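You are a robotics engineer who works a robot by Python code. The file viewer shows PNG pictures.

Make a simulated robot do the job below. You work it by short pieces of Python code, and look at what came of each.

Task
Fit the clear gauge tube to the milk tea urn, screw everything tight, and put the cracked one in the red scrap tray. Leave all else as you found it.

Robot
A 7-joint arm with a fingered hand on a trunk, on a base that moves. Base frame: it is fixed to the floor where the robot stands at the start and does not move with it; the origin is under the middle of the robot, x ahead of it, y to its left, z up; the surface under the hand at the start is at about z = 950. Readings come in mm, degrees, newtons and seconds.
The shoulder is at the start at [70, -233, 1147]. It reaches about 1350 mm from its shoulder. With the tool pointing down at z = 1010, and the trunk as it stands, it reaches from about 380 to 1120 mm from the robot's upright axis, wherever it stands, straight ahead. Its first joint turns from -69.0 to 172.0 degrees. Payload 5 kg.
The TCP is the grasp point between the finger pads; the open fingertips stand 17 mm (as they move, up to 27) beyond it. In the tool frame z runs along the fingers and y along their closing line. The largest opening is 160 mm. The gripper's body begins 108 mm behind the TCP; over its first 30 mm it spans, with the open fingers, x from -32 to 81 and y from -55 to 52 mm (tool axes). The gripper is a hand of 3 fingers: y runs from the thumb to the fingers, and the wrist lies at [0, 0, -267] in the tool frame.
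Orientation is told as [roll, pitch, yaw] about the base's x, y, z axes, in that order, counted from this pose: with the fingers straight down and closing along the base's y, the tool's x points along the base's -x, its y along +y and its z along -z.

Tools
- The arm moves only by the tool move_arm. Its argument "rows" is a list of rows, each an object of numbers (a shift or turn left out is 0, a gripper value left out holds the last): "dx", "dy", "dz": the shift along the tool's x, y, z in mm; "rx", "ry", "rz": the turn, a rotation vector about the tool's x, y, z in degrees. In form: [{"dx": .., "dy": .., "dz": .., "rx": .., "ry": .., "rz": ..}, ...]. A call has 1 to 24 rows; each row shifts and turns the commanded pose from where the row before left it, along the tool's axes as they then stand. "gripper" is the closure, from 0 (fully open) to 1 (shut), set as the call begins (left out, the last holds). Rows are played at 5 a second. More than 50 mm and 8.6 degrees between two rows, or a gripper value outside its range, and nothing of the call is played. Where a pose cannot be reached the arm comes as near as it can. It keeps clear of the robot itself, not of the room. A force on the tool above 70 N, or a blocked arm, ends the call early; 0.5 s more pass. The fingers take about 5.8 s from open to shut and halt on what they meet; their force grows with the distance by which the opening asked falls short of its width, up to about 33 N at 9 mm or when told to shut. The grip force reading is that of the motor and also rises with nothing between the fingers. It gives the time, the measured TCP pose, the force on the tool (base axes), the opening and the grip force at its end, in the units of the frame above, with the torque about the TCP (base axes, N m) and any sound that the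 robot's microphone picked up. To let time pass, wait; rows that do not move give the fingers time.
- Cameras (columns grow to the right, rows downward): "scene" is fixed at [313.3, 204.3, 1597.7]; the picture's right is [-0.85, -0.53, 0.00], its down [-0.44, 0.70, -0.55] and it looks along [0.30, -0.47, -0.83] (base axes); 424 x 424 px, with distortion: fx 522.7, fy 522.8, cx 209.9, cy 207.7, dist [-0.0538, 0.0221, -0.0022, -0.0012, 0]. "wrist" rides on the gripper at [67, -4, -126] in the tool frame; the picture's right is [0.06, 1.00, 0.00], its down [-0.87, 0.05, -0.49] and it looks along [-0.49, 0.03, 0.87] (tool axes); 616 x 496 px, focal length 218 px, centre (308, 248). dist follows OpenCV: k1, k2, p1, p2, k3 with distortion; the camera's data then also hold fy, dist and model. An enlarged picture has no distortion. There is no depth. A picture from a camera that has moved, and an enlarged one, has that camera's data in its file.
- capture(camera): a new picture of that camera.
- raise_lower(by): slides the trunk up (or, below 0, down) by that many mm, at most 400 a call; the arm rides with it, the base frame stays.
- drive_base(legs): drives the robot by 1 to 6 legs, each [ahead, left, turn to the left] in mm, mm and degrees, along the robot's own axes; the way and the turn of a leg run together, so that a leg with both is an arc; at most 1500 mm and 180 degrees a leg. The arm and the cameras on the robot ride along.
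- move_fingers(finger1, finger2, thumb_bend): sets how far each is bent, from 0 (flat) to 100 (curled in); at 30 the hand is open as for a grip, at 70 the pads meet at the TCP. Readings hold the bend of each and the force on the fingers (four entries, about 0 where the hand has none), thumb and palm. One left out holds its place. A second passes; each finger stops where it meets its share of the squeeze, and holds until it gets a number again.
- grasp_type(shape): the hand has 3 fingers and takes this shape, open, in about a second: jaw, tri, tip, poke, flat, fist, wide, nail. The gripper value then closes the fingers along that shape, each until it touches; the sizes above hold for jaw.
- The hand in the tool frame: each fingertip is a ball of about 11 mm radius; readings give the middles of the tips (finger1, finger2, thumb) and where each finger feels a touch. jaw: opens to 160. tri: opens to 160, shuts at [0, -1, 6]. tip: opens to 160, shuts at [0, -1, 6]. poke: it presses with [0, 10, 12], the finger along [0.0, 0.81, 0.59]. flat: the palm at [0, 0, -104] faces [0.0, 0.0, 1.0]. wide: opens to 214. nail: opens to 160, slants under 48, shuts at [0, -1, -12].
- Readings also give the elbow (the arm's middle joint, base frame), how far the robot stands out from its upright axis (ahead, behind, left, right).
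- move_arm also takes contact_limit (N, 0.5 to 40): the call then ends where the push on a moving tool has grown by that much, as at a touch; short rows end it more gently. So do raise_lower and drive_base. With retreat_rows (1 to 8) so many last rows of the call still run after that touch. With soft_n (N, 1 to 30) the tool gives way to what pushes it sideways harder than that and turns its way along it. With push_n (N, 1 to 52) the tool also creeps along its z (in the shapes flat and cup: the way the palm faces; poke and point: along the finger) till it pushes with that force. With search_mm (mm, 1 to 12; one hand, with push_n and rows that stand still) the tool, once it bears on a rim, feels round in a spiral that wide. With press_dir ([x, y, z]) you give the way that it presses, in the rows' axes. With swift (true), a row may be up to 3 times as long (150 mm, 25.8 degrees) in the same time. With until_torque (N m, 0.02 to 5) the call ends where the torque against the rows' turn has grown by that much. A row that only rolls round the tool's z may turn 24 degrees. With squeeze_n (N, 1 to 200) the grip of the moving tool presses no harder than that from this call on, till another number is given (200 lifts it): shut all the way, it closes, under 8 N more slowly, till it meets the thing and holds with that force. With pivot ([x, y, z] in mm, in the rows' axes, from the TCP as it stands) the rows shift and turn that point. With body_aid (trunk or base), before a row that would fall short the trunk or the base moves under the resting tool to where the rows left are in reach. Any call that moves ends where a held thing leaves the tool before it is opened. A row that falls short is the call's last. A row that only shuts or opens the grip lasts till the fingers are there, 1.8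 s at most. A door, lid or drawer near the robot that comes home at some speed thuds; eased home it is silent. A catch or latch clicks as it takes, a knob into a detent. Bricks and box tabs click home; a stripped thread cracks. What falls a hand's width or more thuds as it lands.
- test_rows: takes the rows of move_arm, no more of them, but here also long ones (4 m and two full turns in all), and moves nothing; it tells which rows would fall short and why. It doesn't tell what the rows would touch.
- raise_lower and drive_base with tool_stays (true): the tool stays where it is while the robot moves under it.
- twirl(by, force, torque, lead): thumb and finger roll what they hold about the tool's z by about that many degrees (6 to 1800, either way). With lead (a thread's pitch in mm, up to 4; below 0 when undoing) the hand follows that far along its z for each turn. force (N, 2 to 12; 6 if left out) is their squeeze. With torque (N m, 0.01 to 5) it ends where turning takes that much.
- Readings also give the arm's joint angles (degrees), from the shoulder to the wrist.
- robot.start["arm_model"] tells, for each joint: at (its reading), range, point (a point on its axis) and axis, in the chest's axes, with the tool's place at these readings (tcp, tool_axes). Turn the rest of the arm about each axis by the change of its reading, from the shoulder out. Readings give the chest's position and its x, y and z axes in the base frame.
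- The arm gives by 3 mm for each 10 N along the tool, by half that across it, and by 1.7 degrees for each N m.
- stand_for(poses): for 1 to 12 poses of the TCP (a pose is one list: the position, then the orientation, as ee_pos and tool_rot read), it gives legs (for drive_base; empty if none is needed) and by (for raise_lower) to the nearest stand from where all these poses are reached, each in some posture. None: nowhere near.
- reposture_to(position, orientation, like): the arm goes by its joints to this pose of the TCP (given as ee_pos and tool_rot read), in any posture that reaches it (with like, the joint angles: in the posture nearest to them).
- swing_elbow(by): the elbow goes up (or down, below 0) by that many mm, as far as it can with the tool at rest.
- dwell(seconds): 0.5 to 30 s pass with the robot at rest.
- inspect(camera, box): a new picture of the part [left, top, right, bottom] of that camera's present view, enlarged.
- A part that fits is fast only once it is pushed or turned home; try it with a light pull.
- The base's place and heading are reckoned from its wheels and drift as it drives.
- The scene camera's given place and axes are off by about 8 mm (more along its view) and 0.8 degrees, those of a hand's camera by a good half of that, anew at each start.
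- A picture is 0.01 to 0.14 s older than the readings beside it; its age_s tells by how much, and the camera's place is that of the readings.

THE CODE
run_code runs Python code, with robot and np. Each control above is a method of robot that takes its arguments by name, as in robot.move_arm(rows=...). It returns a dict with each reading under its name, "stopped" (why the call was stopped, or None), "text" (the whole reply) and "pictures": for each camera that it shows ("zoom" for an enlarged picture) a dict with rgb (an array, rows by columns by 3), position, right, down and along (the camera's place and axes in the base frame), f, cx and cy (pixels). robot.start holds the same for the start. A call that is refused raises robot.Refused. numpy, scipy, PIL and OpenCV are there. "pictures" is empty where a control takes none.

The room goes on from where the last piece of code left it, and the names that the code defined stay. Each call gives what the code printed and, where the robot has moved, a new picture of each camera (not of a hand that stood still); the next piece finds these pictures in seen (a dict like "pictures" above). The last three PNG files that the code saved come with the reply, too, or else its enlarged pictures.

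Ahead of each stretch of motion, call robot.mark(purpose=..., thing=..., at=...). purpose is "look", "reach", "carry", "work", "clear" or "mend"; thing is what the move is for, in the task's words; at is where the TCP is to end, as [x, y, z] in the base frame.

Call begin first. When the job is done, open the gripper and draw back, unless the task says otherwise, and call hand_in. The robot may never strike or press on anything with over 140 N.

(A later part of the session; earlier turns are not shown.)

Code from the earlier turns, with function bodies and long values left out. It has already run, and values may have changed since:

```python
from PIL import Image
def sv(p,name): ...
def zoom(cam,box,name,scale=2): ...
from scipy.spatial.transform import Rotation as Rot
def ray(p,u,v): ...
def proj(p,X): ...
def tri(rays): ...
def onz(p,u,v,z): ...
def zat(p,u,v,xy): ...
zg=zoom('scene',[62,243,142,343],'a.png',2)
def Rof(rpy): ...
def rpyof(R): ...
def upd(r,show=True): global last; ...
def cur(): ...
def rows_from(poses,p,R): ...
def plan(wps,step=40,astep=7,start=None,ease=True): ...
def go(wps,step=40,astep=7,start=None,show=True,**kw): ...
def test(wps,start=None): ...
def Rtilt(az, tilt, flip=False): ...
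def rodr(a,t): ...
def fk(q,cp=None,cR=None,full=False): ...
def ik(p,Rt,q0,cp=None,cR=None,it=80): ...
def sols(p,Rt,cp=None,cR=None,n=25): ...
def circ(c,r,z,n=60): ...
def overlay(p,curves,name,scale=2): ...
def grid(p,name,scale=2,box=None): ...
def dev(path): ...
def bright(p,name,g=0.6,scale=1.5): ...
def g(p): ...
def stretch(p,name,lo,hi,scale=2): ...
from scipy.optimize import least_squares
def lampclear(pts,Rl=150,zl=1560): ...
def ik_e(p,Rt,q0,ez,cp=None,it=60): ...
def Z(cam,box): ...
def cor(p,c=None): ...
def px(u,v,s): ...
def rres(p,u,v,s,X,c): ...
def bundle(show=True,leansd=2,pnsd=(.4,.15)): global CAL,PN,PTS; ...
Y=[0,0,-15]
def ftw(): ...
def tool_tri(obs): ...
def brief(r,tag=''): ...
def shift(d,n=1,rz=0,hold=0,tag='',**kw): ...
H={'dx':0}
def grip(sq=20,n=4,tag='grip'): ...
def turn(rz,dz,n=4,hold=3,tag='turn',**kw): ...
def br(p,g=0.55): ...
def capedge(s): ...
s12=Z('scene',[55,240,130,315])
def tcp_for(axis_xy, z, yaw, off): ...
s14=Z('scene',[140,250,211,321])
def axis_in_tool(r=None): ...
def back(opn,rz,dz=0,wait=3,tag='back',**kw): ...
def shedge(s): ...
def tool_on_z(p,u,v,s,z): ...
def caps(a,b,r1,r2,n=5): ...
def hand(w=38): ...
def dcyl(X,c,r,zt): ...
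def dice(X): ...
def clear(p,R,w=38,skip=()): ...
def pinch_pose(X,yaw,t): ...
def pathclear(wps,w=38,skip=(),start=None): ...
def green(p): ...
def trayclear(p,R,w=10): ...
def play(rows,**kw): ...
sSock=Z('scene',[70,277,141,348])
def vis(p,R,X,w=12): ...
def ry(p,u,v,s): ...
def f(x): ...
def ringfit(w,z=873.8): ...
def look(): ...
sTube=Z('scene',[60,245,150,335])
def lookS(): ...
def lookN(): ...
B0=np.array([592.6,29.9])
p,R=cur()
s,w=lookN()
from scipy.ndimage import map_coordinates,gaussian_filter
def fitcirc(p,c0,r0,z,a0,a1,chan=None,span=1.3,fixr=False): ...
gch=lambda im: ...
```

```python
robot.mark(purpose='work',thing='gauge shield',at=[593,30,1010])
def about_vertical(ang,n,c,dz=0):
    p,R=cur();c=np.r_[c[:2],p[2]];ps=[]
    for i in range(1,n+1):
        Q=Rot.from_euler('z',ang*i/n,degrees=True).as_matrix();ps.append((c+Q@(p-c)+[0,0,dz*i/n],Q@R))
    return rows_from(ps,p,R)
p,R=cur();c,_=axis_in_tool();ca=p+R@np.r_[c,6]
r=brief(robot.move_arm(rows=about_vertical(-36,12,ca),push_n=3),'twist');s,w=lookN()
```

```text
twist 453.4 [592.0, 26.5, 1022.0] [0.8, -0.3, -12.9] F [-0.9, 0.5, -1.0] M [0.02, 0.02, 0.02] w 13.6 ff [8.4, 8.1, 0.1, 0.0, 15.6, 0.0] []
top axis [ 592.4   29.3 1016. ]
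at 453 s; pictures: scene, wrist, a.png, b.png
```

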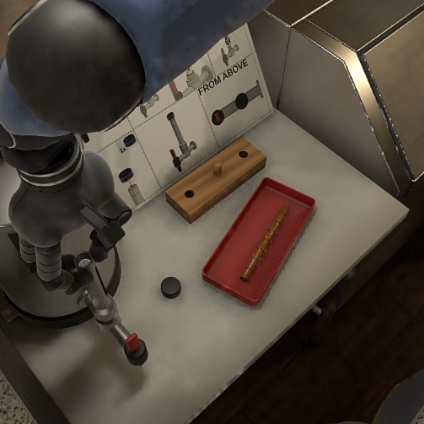

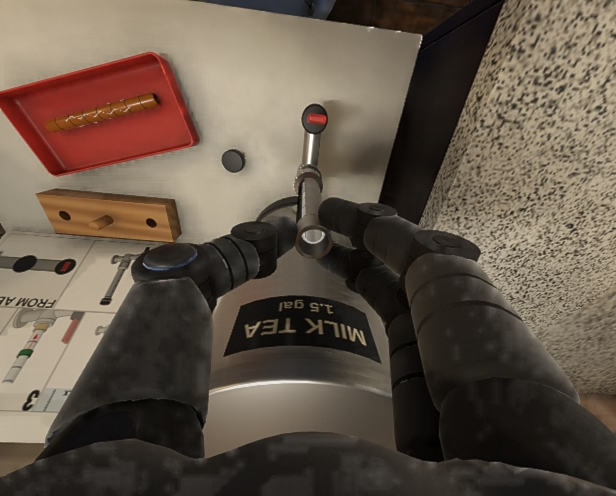

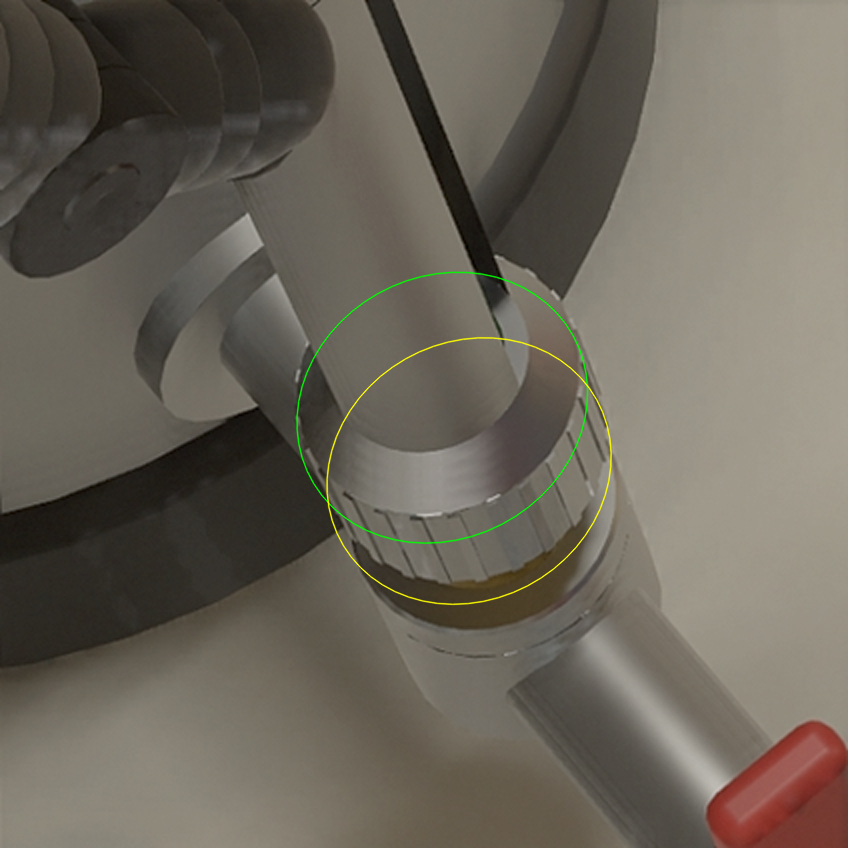

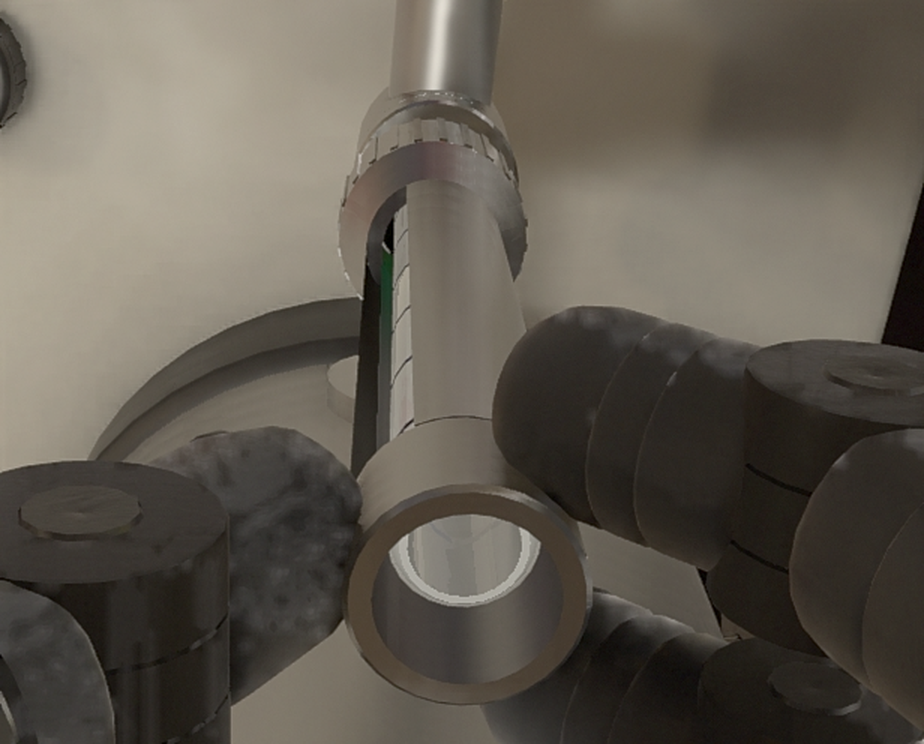

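```python
s,w=lookN();print('nut bottom',fitcirc(s,B0+[1,-1.5],17.3,864.5,70,230,span=2))
p,R=cur();c,_=axis_in_tool();ca=p+R@np.r_[c,6]
rows=about_vertical(-30,15,ca)
t=R.T@np.array([-0.3,1.0,0]);rows[0]['dx']+=float(t[0]);rows[0]['dy']+=float(t[1])
r=brief(robot.move_arm(rows=rows+[H]*3,push_n=3),'twist');s,w=lookN()
```

```text
top axis [ 592.4   29.3 1016. ]
nut bottom ([594.05, 28.22], np.float64(16.8), 0.24)
twist 457.2 [588.5, 27.2, 1015.2] [1.0, -0.1, -42.9] F [0.6, -2.2, 4.1] M [-0.01, 0.0, 0.02] w 13.6 ff [8.4, 8.1, 0.0, 0.0, 16.0, 0.1] ['mean force: [1.99, -1.0, 1.99]']
top axis [ 590.5   29.  1009.2]
at 457 s; pictures: scene, wrist, a.png, b.png
```

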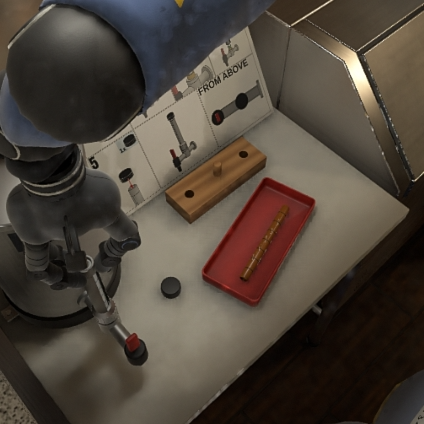

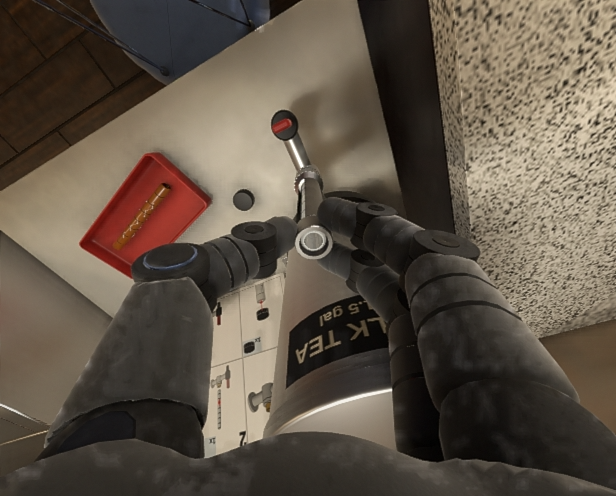

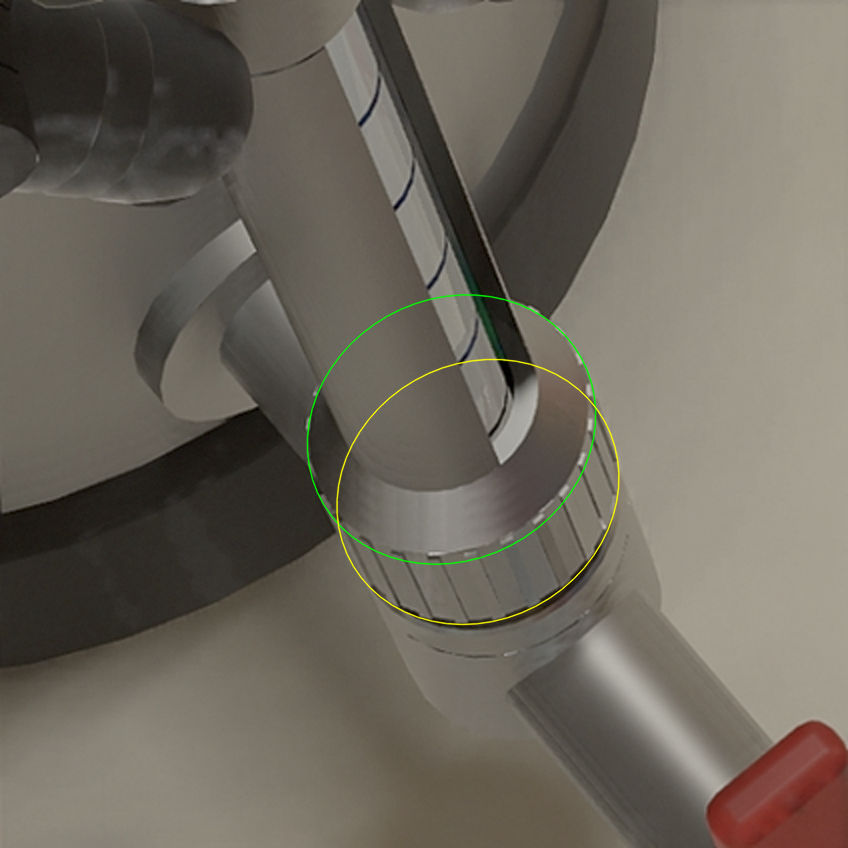

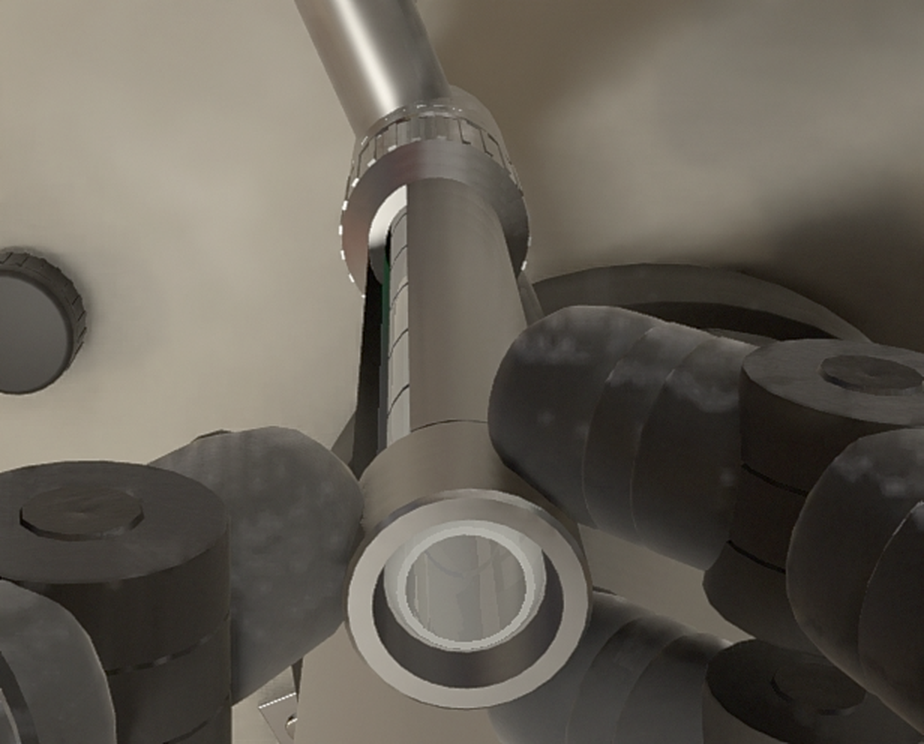

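```python
def rewind(opn,T,yaw,wait=3):
    p,R=cur();n=int(np.ceil(np.degrees(Rot.from_matrix(R.T@Rof([0,0,yaw])).magnitude())/8.3))
    rows,_=plan([(T,[0,0,yaw])],40,8.3,ease=False);return brief(robot.move_arm(rows=[H]*wait+rows,gripper=opn),'back')
PV=[0,-1.0,0];G=np.array([593.0,30.2])
r=rewind(0.8,tcp_for(G,1015,23,-1.0),23)
TS=[]
for i in range(3):
    if i: r=back(0.8,-68,dz=-1.5,pivot=PV)
    r=grip(15);TS.append(Z('scene',[50,235,140,325]));print('   edge',round(shedge(TS[-1]),2),axis_in_tool()[0])
    r=turn(68,1.8,n=5,pivot=PV,until_torque=0.2)
    if r['stopped']: break
s,w=lookN()
```

```text
back 461.6 [593.6, 33.5, 1012.2] [0.1, 0.1, 23.2] F [-0.4, 0.3, -0.6] M [-0.03, 0.0, -0.01] w 32.6 ff [0.1, 0.1, 0.0, 0.0, 0.0, 0.0] []
grip 463.9 [593.7, 33.7, 1011.9] [0.0, 0.2, 22.9] F [0.3, 0.4, -0.2] M [0.05, -0.01, -0.03] w 12.5 ff [5.4, 3.8, 0.0, 0.0, 8.7, 0.0] ['mean force: [0.08, 0.13, 0.2]']
   edge 92.62 [ 1.6 -2.9]
turn 465.6 [595.9, 30.9, 1010.7] [-0.2, -0.2, -45.4] F [2.2, -3.6, 1.8] M [0.04, -0.02, 0.04] w 13.1 ff [7.6, 6.7, 0.0, 0.1, 14.2, 0.0] ['mean force: [1.84, -3.45, 1.6]']
back 468.7 [593.7, 32.5, 1012.0] [-0.1, 0.2, 23.1] F [0.4, -0.2, 0.0] M [0.02, 0.02, -0.01] w 33.0 ff [0.1, 0.0, 0.1, 0.1, 0.1, 0.0] []
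grip 471.1 [594.1, 32.4, 1011.8] [-0.2, 0.3, 22.8] F [0.8, -0.5, -0.3] M [0.02, -0.02, -0.01] w 13.3 ff [4.8, 4.3, 0.1, 0.0, 9.0, 0.0] ['mean force: [0.19, 0.13, 0.12]']
   edge 93.07 [ 1.8 -1.8]
turn 472.8 [594.5, 31.6, 1010.3] [-0.4, -0.3, -45.3] F [2.6, -5.5, 0.5] M [-0.06, -0.01, 0.02] w 12.9 ff [6.5, 7.1, 0.0, 0.1, 14.3, 0.0] ['mean force: [1.69, -4.87, 0.63]']
back 476.4 [594.7, 31.3, 1011.7] [-0.2, 0.2, 23.3] F [0.8, -0.6, 0.2] M [0.03, 0.03, -0.02] w 32.6 ff [0.0, 0.1, 0.0, 0.1, 0.1, 0.0] []
grip 478.9 [594.9, 31.1, 1011.7] [-0.1, 0.2, 23.0] F [0.9, -0.4, 0.1] M [0.0, 0.05, -0.05] w 13.0 ff [4.8, 3.9, 0.0, 0.0, 8.6, 0.1] ['mean force: [0.45, -0.05, 0.12]']
   edge 93.59 [ 2.6 -2.1]
turn 480.6 [595.8, 30.9, 1010.0] [-0.2, -0.2, -45.2] F [3.0, -5.5, 1.3] M [0.0, -0.02, 0.06] w 13.4 ff [7.5, 6.7, 0.0, 0.0, 14.1, 0.1] ['mean force: [2.71, -6.07, 1.63]']
top axis [ 593.6   30.5 1004. ]
at 481 s; pictures: scene, wrist, a.png, b.png
```

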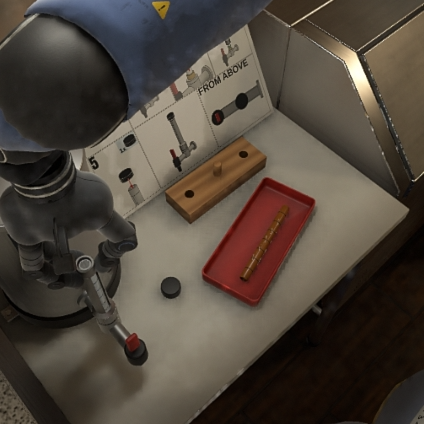

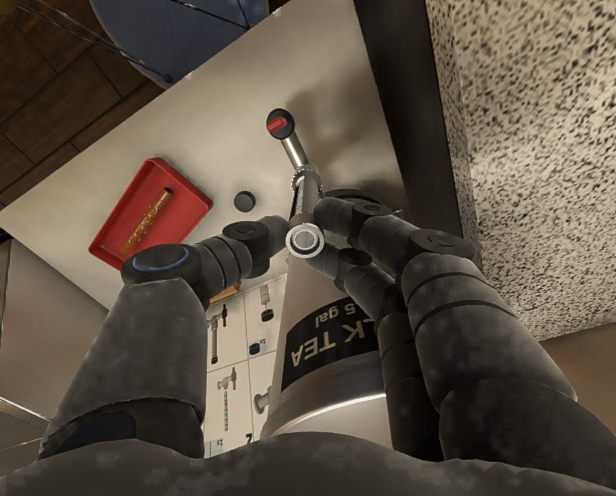

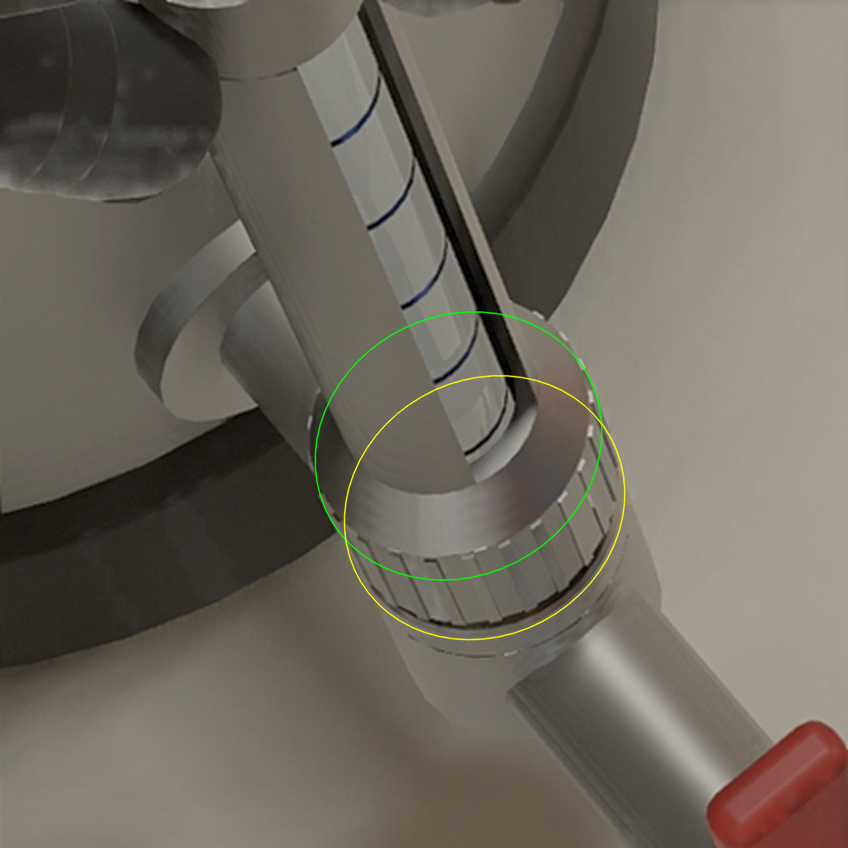

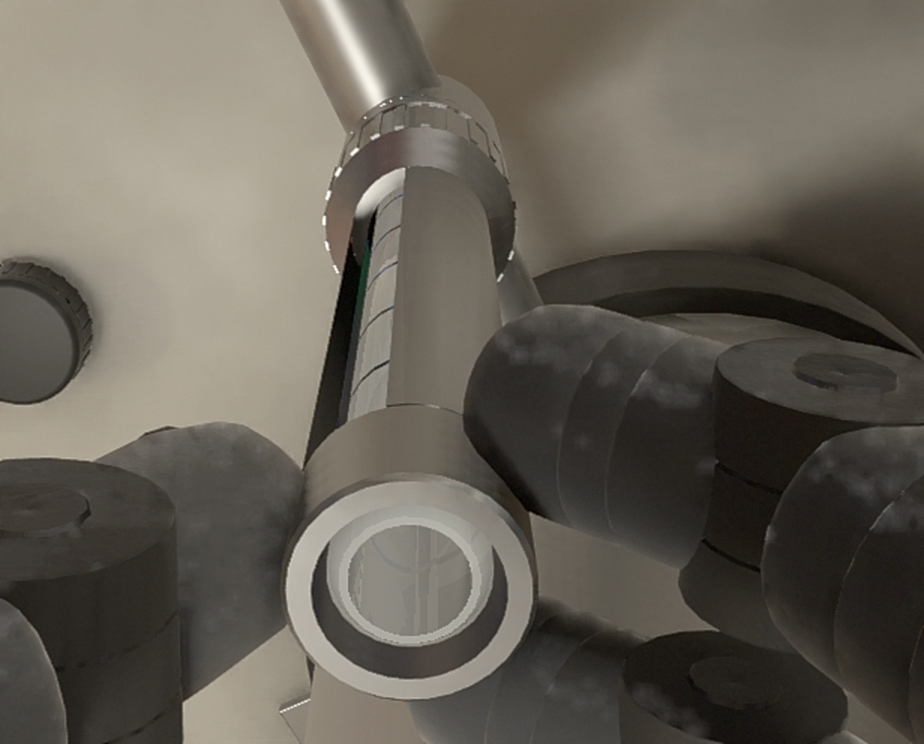

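```python
PV=[0,-2.3,0]
def back2(opn,rz,dw,wait=3,**kw):
    p,R=cur();rows=[];d=np.array(dw,float)/4
    for i in range(4):
        t=R.T@d;rows.append(dict(dx=float(t[0]),dy=float(t[1]),dz=float(t[2]),rz=rz/4));R=R@Rot.from_euler('z',rz/4,degrees=True).as_matrix()
    return brief(robot.move_arm(rows=[H]*wait+rows,gripper=opn,**kw),'back')
corr=np.array([-0.8,1.0,0])
for i in range(13):
    r=back2(0.8,-68,corr+[0,0,0.9],pivot=PV)
    if r['stopped']: break
    r=grip(15);TS.append(Z('scene',[50,235,140,325]));c=axis_in_tool()[0];e=shedge(TS[-1]);print('   edge',round(e,2),c)
    corr=0.3*cur()[1]@np.r_[c-PV[:2],0];corr[2]=0
    r=turn(68,1.0,n=5,hold=0,pivot=PV,until_torque=0.15)
    if r['stopped'] or r['moment'][2]>0.12: break
s,w=lookN()
```

```text
back 484.1 [593.2, 33.4, 1010.5] [-0.2, 0.3, 23.1] F [0.8, -0.6, 0.5] M [-0.02, 0.02, 0.0] w 33.4 ff [0.1, 0.0, 0.1, 0.0, 0.0, 0.0] []
grip 486.4 [593.4, 33.4, 1010.0] [-0.1, 0.4, 22.9] F [0.4, -0.8, 0.5] M [-0.04, 0.01, 0.01] w 12.1 ff [4.2, 5.7, 0.0, 0.1, 9.8, 0.1] ['mean force: [-0.08, -0.25, 0.25]']
   edge 93.9 [-0.2 -4.3]
turn 487.8 [595.2, 32.2, 1010.3] [0.1, 0.0, -45.3] F [2.5, 1.8, 0.3] M [0.01, -0.06, 0.01] w 11.7 ff [7.2, 9.4, 0.0, 0.0, 11.7, 0.1] []
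back 490.7 [592.7, 32.8, 1009.8] [0.0, 0.3, 23.0] F [0.4, 0.3, -1.2] M [-0.02, 0.03, -0.02] w 33.3 ff [0.1, 0.0, 0.0, 0.1, 0.0, 0.0] []
grip 493.1 [592.8, 33.0, 1009.6] [0.1, 0.4, 22.8] F [0.0, -0.1, 0.1] M [0.07, 0.02, -0.02] w 13.3 ff [3.2, 5.6, 0.0, 0.0, 8.9, 0.0] ['mean force: [0.08, -0.21, 0.18]']
   edge 94.4 [-1.1 -4.1]
turn 494.6 [595.7, 33.2, 1009.8] [0.1, -0.1, -45.4] F [2.0, 3.7, 0.1] M [0.03, -0.07, 0.03] w 13.7 ff [6.7, 8.7, 0.0, 0.0, 11.0, 0.0] []
back 498.1 [593.0, 33.3, 1010.6] [-0.1, 0.4, 22.9] F [0.2, 0.6, -0.3] M [0.03, 0.03, 0.0] w 31.8 ff [0.0, 0.1, 0.0, 0.0, 0.0, 0.0] []
grip 500.2 [592.1, 32.5, 1010.1] [-0.1, 0.4, 22.9] F [0.1, 0.9, 0.2] M [0.02, -0.02, 0.0] w 13.1 ff [4.4, 5.0, 0.1, 0.0, 8.8, 0.0] ['mean force: [0.14, 0.51, 0.06]']
   edge 94.83 [ 0.3 -3.3]
turn 501.7 [596.3, 33.6, 1008.7] [0.0, 0.1, -45.2] F [3.3, 0.6, 0.2] M [0.03, -0.07, 0.03] w 12.6 ff [7.0, 8.8, 0.0, 0.0, 11.5, 0.0] []
back 504.9 [593.2, 33.4, 1009.7] [0.0, 0.2, 22.8] F [0.1, -0.1, 0.5] M [0.03, -0.02, -0.01] w 32.8 ff [0.0, 0.1, 0.1, 0.0, 0.1, 0.0] []
grip 507.1 [593.5, 33.5, 1009.7] [0.0, 0.2, 22.7] F [0.1, -0.3, 0.1] M [0.0, -0.01, 0.0] w 13.5 ff [7.1, 5.4, 0.0, 0.0, 12.4, 0.0] ['mean force: [-0.11, -0.26, 0.09]']
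   edge 95.49 [ 0.3 -2.7]
turn 508.6 [595.4, 31.6, 1009.4] [-0.3, 0.2, -45.2] F [-2.2, 1.2, -0.1] M [0.03, 0.02, 0.03] w 13.1 ff [9.6, 5.6, 0.0, 0.0, 13.2, 0.1] []
back 511.3 [593.8, 33.3, 1010.4] [-0.1, 0.2, 23.1] F [0.0, 0.2, 0.1] M [0.0, 0.03, -0.02] w 31.6 ff [0.1, 0.0, 0.0, 0.1, 0.1, 0.1] []
grip 513.2 [591.8, 31.5, 1008.8] [-0.1, 0.2, 22.8] F [-0.3, 0.4, 0.4] M [-0.01, -0.02, 0.05] w 12.9 ff [5.3, 6.6, 0.0, 0.0, 11.1, 0.0] ['mean force: [-0.47, 0.67, 0.22]']
   edge 95.7 [-1.  -2.9]
turn 514.8 [595.6, 31.5, 1008.4] [-0.1, -0.1, -45.1] F [-2.5, 0.7, -0.9] M [0.0, -0.01, 0.0] w 13.0 ff [7.9, 6.7, 0.0, 0.1, 13.9, 0.0] []
back 517.5 [593.0, 31.5, 1009.3] [0.0, 0.3, 22.9] F [-0.2, 0.3, 0.5] M [-0.06, -0.01, -0.01] w 32.5 ff [0.1, 0.1, 0.0, 0.1, 0.0, 0.0] []
grip 519.6 [593.1, 31.6, 1008.9] [-0.1, 0.3, 22.7] F [-0.2, 0.3, 0.1] M [0.01, -0.02, 0.0] w 14.1 ff [3.3, 5.4, 0.0, 0.0, 8.4, 0.1] ['mean force: [-0.02, 0.2, 0.03]']
   edge 96.33 [ 0.9 -2.4]
turn 521.1 [595.0, 31.4, 1009.9] [0.0, 0.2, -45.1] F [-1.4, -0.2, 0.5] M [0.0, -0.01, 0.06] w 13.2 ff [6.9, 6.6, 0.0, 0.1, 13.4, 0.0] []
back 523.8 [592.0, 31.8, 1010.4] [-0.1, 0.3, 23.1] F [0.1, 0.3, -0.2] M [-0.01, 0.02, 0.0] w 33.3 ff [0.1, 0.0, 0.0, 0.1, 0.1, 0.0] []
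grip 526.5 [592.0, 31.9, 1010.0] [-0.2, 0.1, 22.9] F [-0.2, 0.9, -0.6] M [0.04, 0.02, -0.03] w 12.6 ff [5.0, 6.2, 0.0, 0.0, 10.5, 0.1] ['mean force: [-0.15, 0.39, 0.06]']
   edge 96.71 [-0.1 -2.7]
turn 528.0 [595.0, 31.9, 1010.1] [0.0, -0.2, -45.3] F [-3.3, 0.6, 0.0] M [0.08, -0.01, 0.0] w 12.2 ff [7.5, 6.7, 0.0, 0.0, 13.8, 0.0] []
back 530.8 [593.5, 32.7, 1010.0] [-0.1, 0.1, 22.9] F [-0.5, 0.2, 1.1] M [0.0, 0.04, -0.03] w 32.1 ff [0.0, 0.0, 0.0, 0.0, 0.1, 0.0] []
grip 533.5 [593.4, 32.8, 1009.8] [-0.1, 0.0, 22.8] F [0.7, 0.0, -0.2] M [0.05, 0.0, 0.02] w 12.3 ff [5.4, 6.2, 0.0, 0.0, 11.3, 0.1] ['mean force: [0.17, 0.51, 0.0]']
   edge 97.21 [ 0.6 -2.9]
turn 535.1 [595.9, 32.0, 1007.9] [-0.3, -0.1, -45.2] F [-0.8, -1.4, 2.0] M [0.0, 0.0, 0.02] w 12.5 ff [6.9, 7.2, 0.1, 0.1, 14.4, 0.0] []
back 538.0 [593.0, 32.5, 1008.3] [-0.2, 0.2, 23.0] F [-0.4, -1.3, 0.0] M [0.01, -0.01, 0.0] w 32.8 ff [0.1, 0.0, 0.0, 0.1, 0.1, 0.1] []
grip 540.4 [593.5, 32.2, 1008.2] [-0.1, 0.2, 22.8] F [-0.6, -1.1, 0.5] M [0.04, -0.01, 0.0] w 14.2 ff [4.2, 4.5, 0.0, 0.0, 9.2, 0.0] ['mean force: [-0.12, -0.16, 0.27]']
   edge 97.83 [-0.4 -1.2]
turn 541.9 [593.6, 31.9, 1007.7] [0.0, 0.2, -45.3] F [0.1, -0.7, 0.4] M [0.02, -0.06, -0.01] w 13.4 ff [7.1, 7.1, 0.0, 0.1, 13.8, 0.0] []
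back 544.7 [592.3, 31.9, 1008.7] [0.1, 0.4, 22.8] F [-0.4, 0.5, -0.6] M [-0.01, 0.02, 0.01] w 32.7 ff [0.0, 0.0, 0.0, 0.1, 0.0, 0.0] []
grip 547.2 [590.8, 32.5, 1008.1] [0.0, 0.3, 22.7] F [-0.5, 0.1, -0.1] M [0.03, -0.03, -0.01] w 14.5 ff [3.3, 4.5, 0.1, 0.0, 8.1, 0.0] ['mean force: [-0.21, -0.26, 0.29]']
   edge 98.28 [-1.1 -2.5]
turn 548.6 [594.0, 33.2, 1007.2] [-0.2, -0.2, -45.4] F [-3.3, 2.3, -0.3] M [0.01, -0.02, 0.04] w 13.5 ff [7.4, 6.2, 0.0, 0.1, 13.0, 0.0] []
back 551.3 [593.3, 32.0, 1008.6] [-0.2, 0.2, 23.1] F [-0.5, -0.4, -0.2] M [0.01, -0.01, 0.01] w 31.7 ff [0.0, 0.1, 0.1, 0.0, 0.0, 0.1] []
grip 553.5 [592.9, 32.1, 1008.4] [-0.3, 0.1, 22.9] F [-0.3, 0.4, -0.3] M [0.04, 0.0, -0.04] w 13.7 ff [3.8, 4.6, 0.0, 0.0, 8.4, 0.1] ['mean force: [-0.21, 0.09, 0.02]']
   edge 98.72 [ 0.4 -2.6]
turn 555.0 [594.5, 31.8, 1008.3] [-0.1, 0.2, -45.3] F [-2.1, 1.2, 1.6] M [0.02, -0.01, 0.05] w 13.1 ff [7.6, 7.0, 0.0, 0.0, 13.4, 0.0] []
back 557.7 [592.5, 33.0, 1008.3] [0.0, 0.5, 22.9] F [-1.4, 0.0, 0.1] M [0.01, 0.02, 0.02] w 33.3 ff [0.0, 0.0, 0.1, 0.1, 0.1, 0.0] []
grip 560.2 [592.9, 33.5, 1008.3] [0.0, 0.3, 22.7] F [0.2, 0.1, -0.3] M [0.0, 0.02, 0.0] w 13.5 ff [3.7, 5.1, 0.0, 0.1, 8.8, 0.0] ['mean force: [0.45, -0.02, -0.01]']
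   edge 99.05 [ 0.6 -3.4]
turn 561.8 [595.1, 32.1, 1007.4] [0.0, -0.1, -45.3] F [2.8, 0.6, 0.8] M [0.05, -0.01, 0.01] w 12.4 ff [6.1, 7.5, 0.1, 0.0, 10.8, 0.1] []
back 564.4 [591.6, 31.6, 1007.8] [-0.1, 0.4, 22.9] F [0.4, 1.0, 0.0] M [0.01, -0.02, 0.03] w 32.6 ff [0.0, 0.0, 0.0, 0.1, 0.0, 0.0] []
grip 566.8 [592.3, 31.5, 1007.8] [0.1, 0.4, 23.1] F [-0.2, 1.1, 0.5] M [0.03, 0.01, 0.01] w 13.4 ff [4.6, 5.3, 0.1, 0.0, 8.9, 0.0] ['mean force: [0.14, 0.45, 0.08]']
   edge 99.51 [ 0.3 -2.4]
turn 568.3 [595.2, 31.2, 1006.2] [-0.2, -0.2, -45.0] F [0.4, 1.0, -0.7] M [-0.01, -0.04, 0.18] w 11.8 ff [9.5, 6.6, 0.0, 0.0, 10.4, 0.1] []
top axis [ 593.2   29.7 1000.2]
at 568 s; pictures: scene, wrist, a.png, b.png
```

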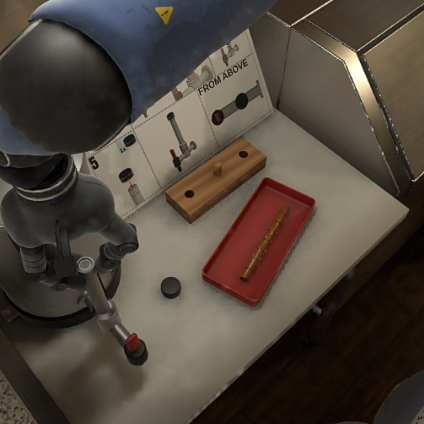

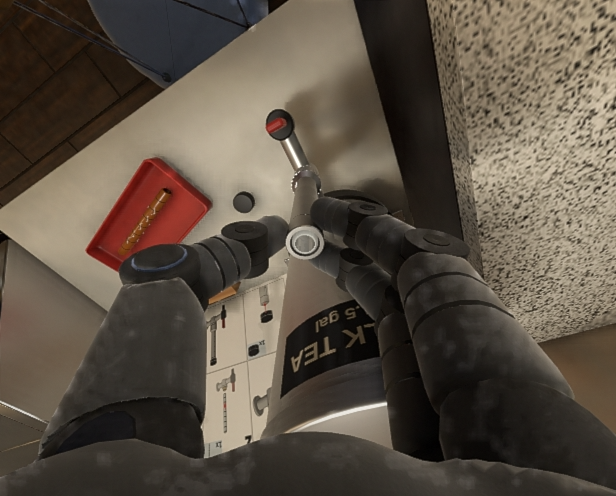

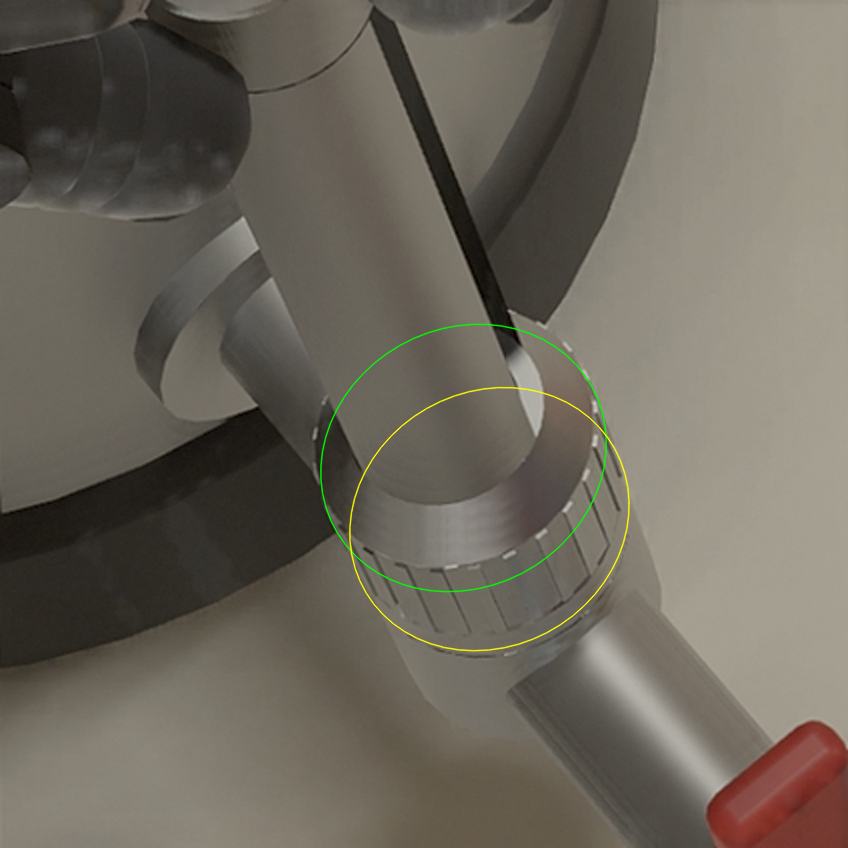

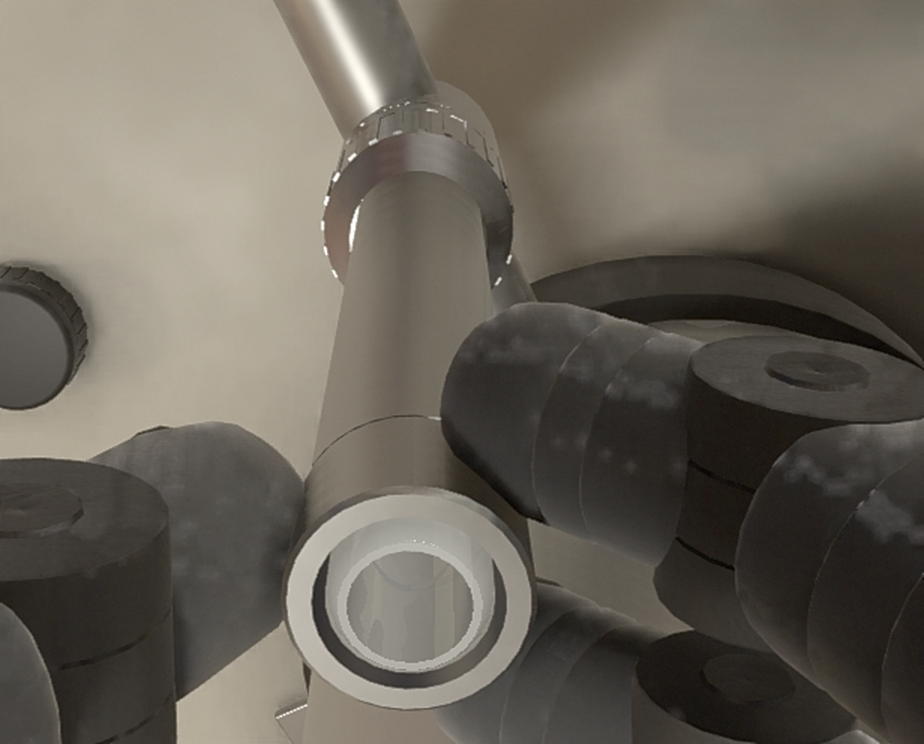

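```python
r=back2(0.8,-68,[0,0,4],pivot=PV)
r=grip(200,n=9);print(axis_in_tool(),shedge(Z('scene',[50,235,140,325])))
FS=[Z('scene',[66,272,137,343])]
for i in range(5):
    r=turn(10,0.04,n=3,hold=0,pivot=PV,until_torque=0.4);FS.append(Z('scene',[66,272,137,343]))
    if r['stopped'] or r['moment'][2]>0.33: break
Image.fromarray(np.vstack([np.hstack([br(s)['rgb'] for s in (FS+[FS[-1]]*6)[k:k+3]]) for k in (0,3)])).save('a.png')
```

```text
back 571.1 [592.8, 32.9, 1009.8] [0.0, 0.2, 22.9] F [0.3, 0.2, 0.4] M [-0.04, 0.01, -0.02] w 33.0 ff [0.0, 0.1, 0.0, 0.1, 0.0, 0.0] []
grip 574.4 [592.3, 31.8, 1010.3] [0.1, 0.1, 23.0] F [0.9, -1.2, -0.3] M [0.07, 0.02, 0.06] w 14.0 ff [16.0, 14.9, 0.1, 0.0, 29.8, 0.0] ['mean force: [0.44, -0.03, -0.04]']
(array([-0.3, -3.1]), np.float64(19.327664047177063)) 100.84435809148147
turn 575.4 [595.1, 32.2, 1010.9] [0.0, 0.0, 13.6] F [0.2, 1.3, 0.0] M [0.11, 0.02, 0.18] w 14.1 ff [19.8, 16.3, 0.0, 0.1, 29.0, 0.0] []
turn 576.7 [595.3, 32.1, 1010.9] [-0.2, 0.3, 3.5] F [-1.8, 1.4, 0.7] M [0.06, -0.02, 0.25] w 14.1 ff [21.5, 16.3, 0.0, 0.0, 27.6, 0.0] []
turn 578.2 [594.7, 32.5, 1010.9] [-0.2, 0.1, -6.4] F [-5.1, 3.4, -0.5] M [0.08, -0.02, 0.2] w 13.8 ff [21.6, 18.3, 0.0, 0.0, 27.6, 0.0] []
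turn 579.2 [594.9, 32.6, 1010.9] [0.2, 0.2, -16.7] F [-7.1, 1.1, -0.2] M [0.02, -0.02, 0.26] w 13.8 ff [23.6, 17.4, 0.0, 0.1, 28.7, 0.1] []
turn 580.1 [591.7, 32.9, 1010.1] [-0.2, 0.0, -26.3] F [-8.3, 1.5, -0.7] M [0.06, 0.02, 0.29] w 13.8 ff [31.2, 22.8, 0.1, 0.1, 28.5, 0.0] []
at 580 s; pictures: scene, wrist, a.png
```

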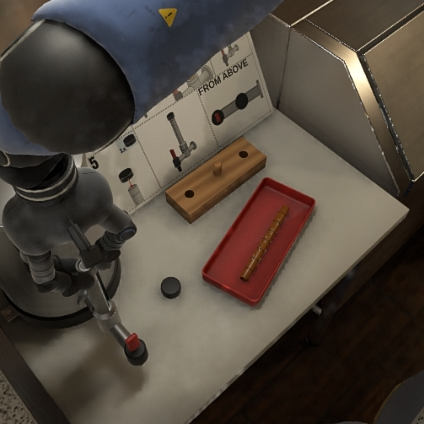

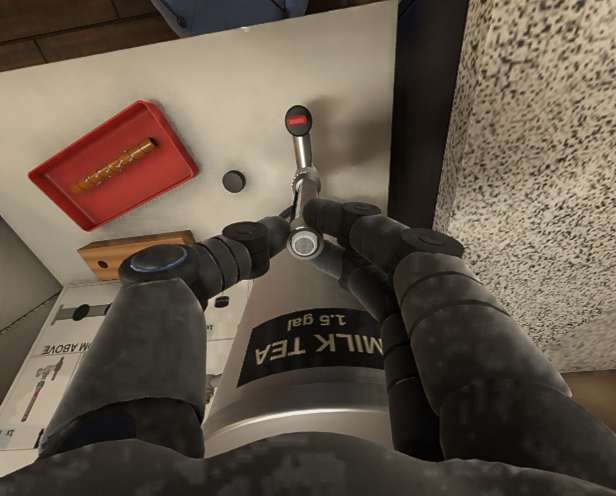

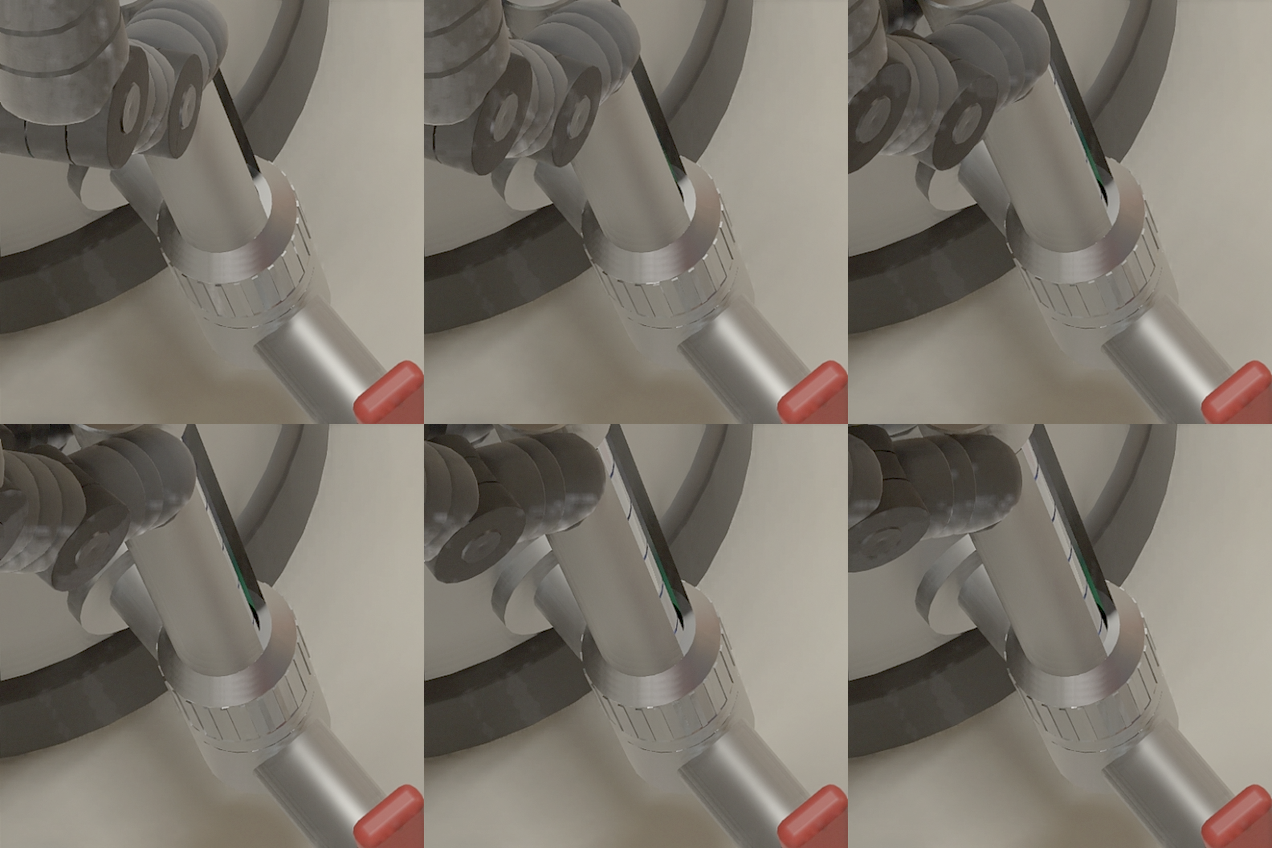

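```python
p,R=cur();t=R.T@np.array([-1.2,0.2,0])
r=brief(robot.move_arm(rows=[dict(dx=float(t[0]/6),dy=float(t[1]/6),rz=16/6)]*6+[H]*3,pivot=PV,until_torque=0.25),'turn')
FS.append(Z('scene',[66,272,137,343]));print(r['moment'],r.get('touch'))
Image.fromarray(np.hstack([br(s)['rgb'][100:340,130:340] for s in FS[-3:]])).resize((1260,480),Image.LANCZOS).save('a.png')
```

```text
turn 582.2 [592.5, 33.3, 1011.5] [-0.1, -0.4, -42.2] F [-8.2, 7.0, -0.3] M [0.03, -0.11, 0.33] w 12.2 ff [25.0, 23.3, 0.0, 0.0, 26.0, 0.0] ['mean force: [-8.63, 7.48, -0.2]']
[0.03, -0.11, 0.33] [[8.7, 3.0, 3.5], [-10.7, 8.1, 7.5], [-1.0, -13.0, 3.3]]
at 582 s; pictures: scene, wrist, a.png
```

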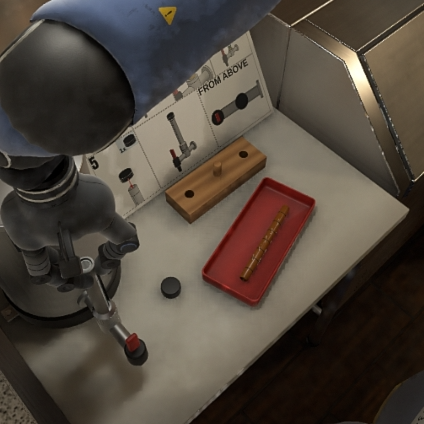

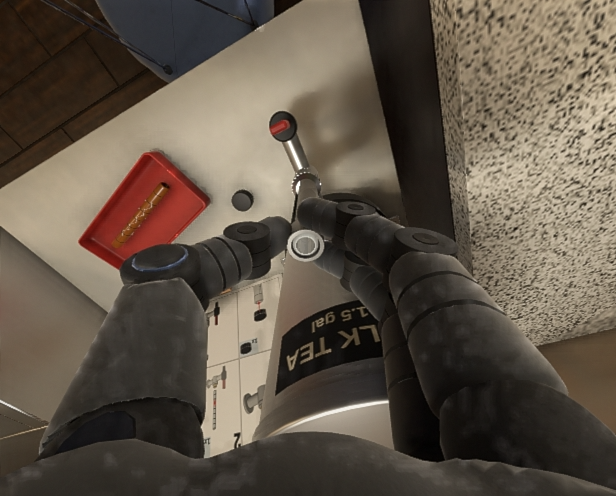

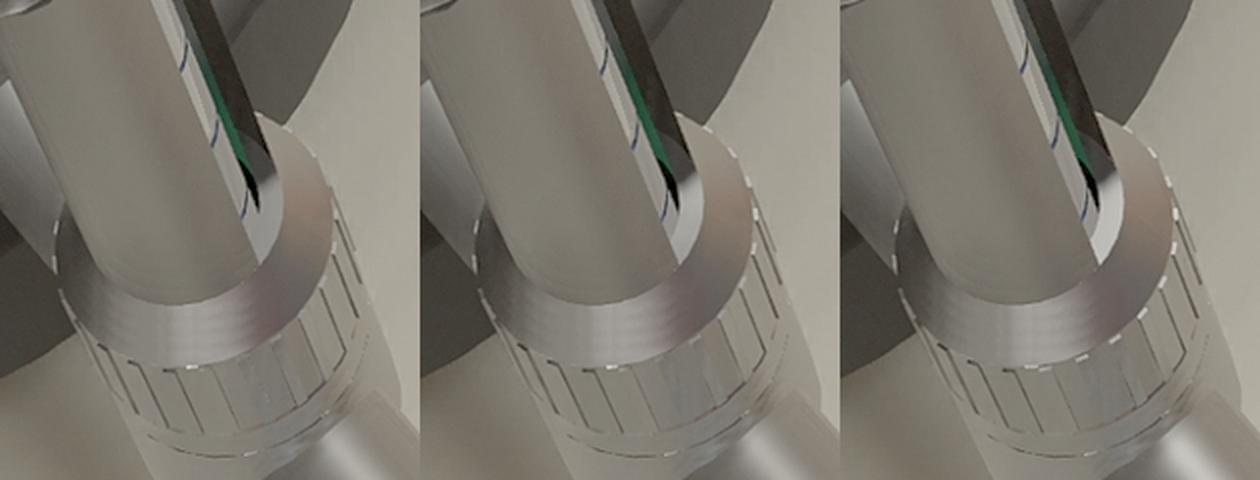

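```python
robot.mark(purpose='clear',thing='gauge shield',at=[593,31,1050])
r=brief(robot.move_arm(rows=[H]*4,gripper=0.77),'open')
CP=onz(cor(s14),*px(367,423,2),776);print(CP,fitcirc(s14,CP,17,774.5,240,420))
robot.mark(purpose='reach',thing='gauge cap',at=[float(CP[0]),float(CP[1]),779])
T=tcp_for(CP[:2],779,-15,-1)
p,R=cur()
r=go([(p+[0,0,30],None),((585,15,1056),[0,0,-35]),((565,-60,1045),[0,0,-20]),((*T[:2],990),Y),((*T[:2],808),Y)],step=22,gripper=0.72,show=False);brief(r)
sTight=Z('scene',[55,240,130,315]);w=Z('wrist',[238,165,378,278])
print('rim before',fitcirc(s12,G,9.2,1015,0,360,span=0.8),'now',fitcirc(sTight,G,9.2,1015,0,360,span=0.8))
print('outer before',fitcirc(s12,G,12,1014.5,240,420,span=0.8),'now',fitcirc(sTight,G,12,1014.5,240,420,span=0.8))
overlay(br(cor(w)),[circ(CP,17,775)],'a.png',1.5);bright(sTight,'b.png',0.7,2)
```

```text
open 585.2 [592.9, 33.6, 1010.3] [0.1, -0.3, -41.8] F [-1.0, 0.6, 0.4] M [-0.01, 0.0, -0.02] w 38.3 ff [0.0, 0.0, 0.0, 0.0, 0.0, 0.0] ['mean force: [-0.52, 0.04, -0.06]']
[563.2 -87.4 776. ] ([563.81, -87.73], np.float64(16.88), 0.06)
 589.5 [559.4, -88.1, 808.8] [0.0, 0.4, -16.3] F [0.1, -0.2, -0.3] M [-0.01, -0.03, 0.01] w 45.5 ff [0.0, 0.1, 0.0, 0.0, 0.0, 0.1] []
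rim before ([592.53, 30.37], np.float64(9.09), 0.01) now ([592.52, 30.38], np.float64(9.1), 0.04)
outer before ([592.73, 30.24], np.float64(11.37), 0.04) now ([592.78, 30.2], np.float64(11.36), 0.03)
at 589 s; pictures: scene, wrist, a.png, b.png
```

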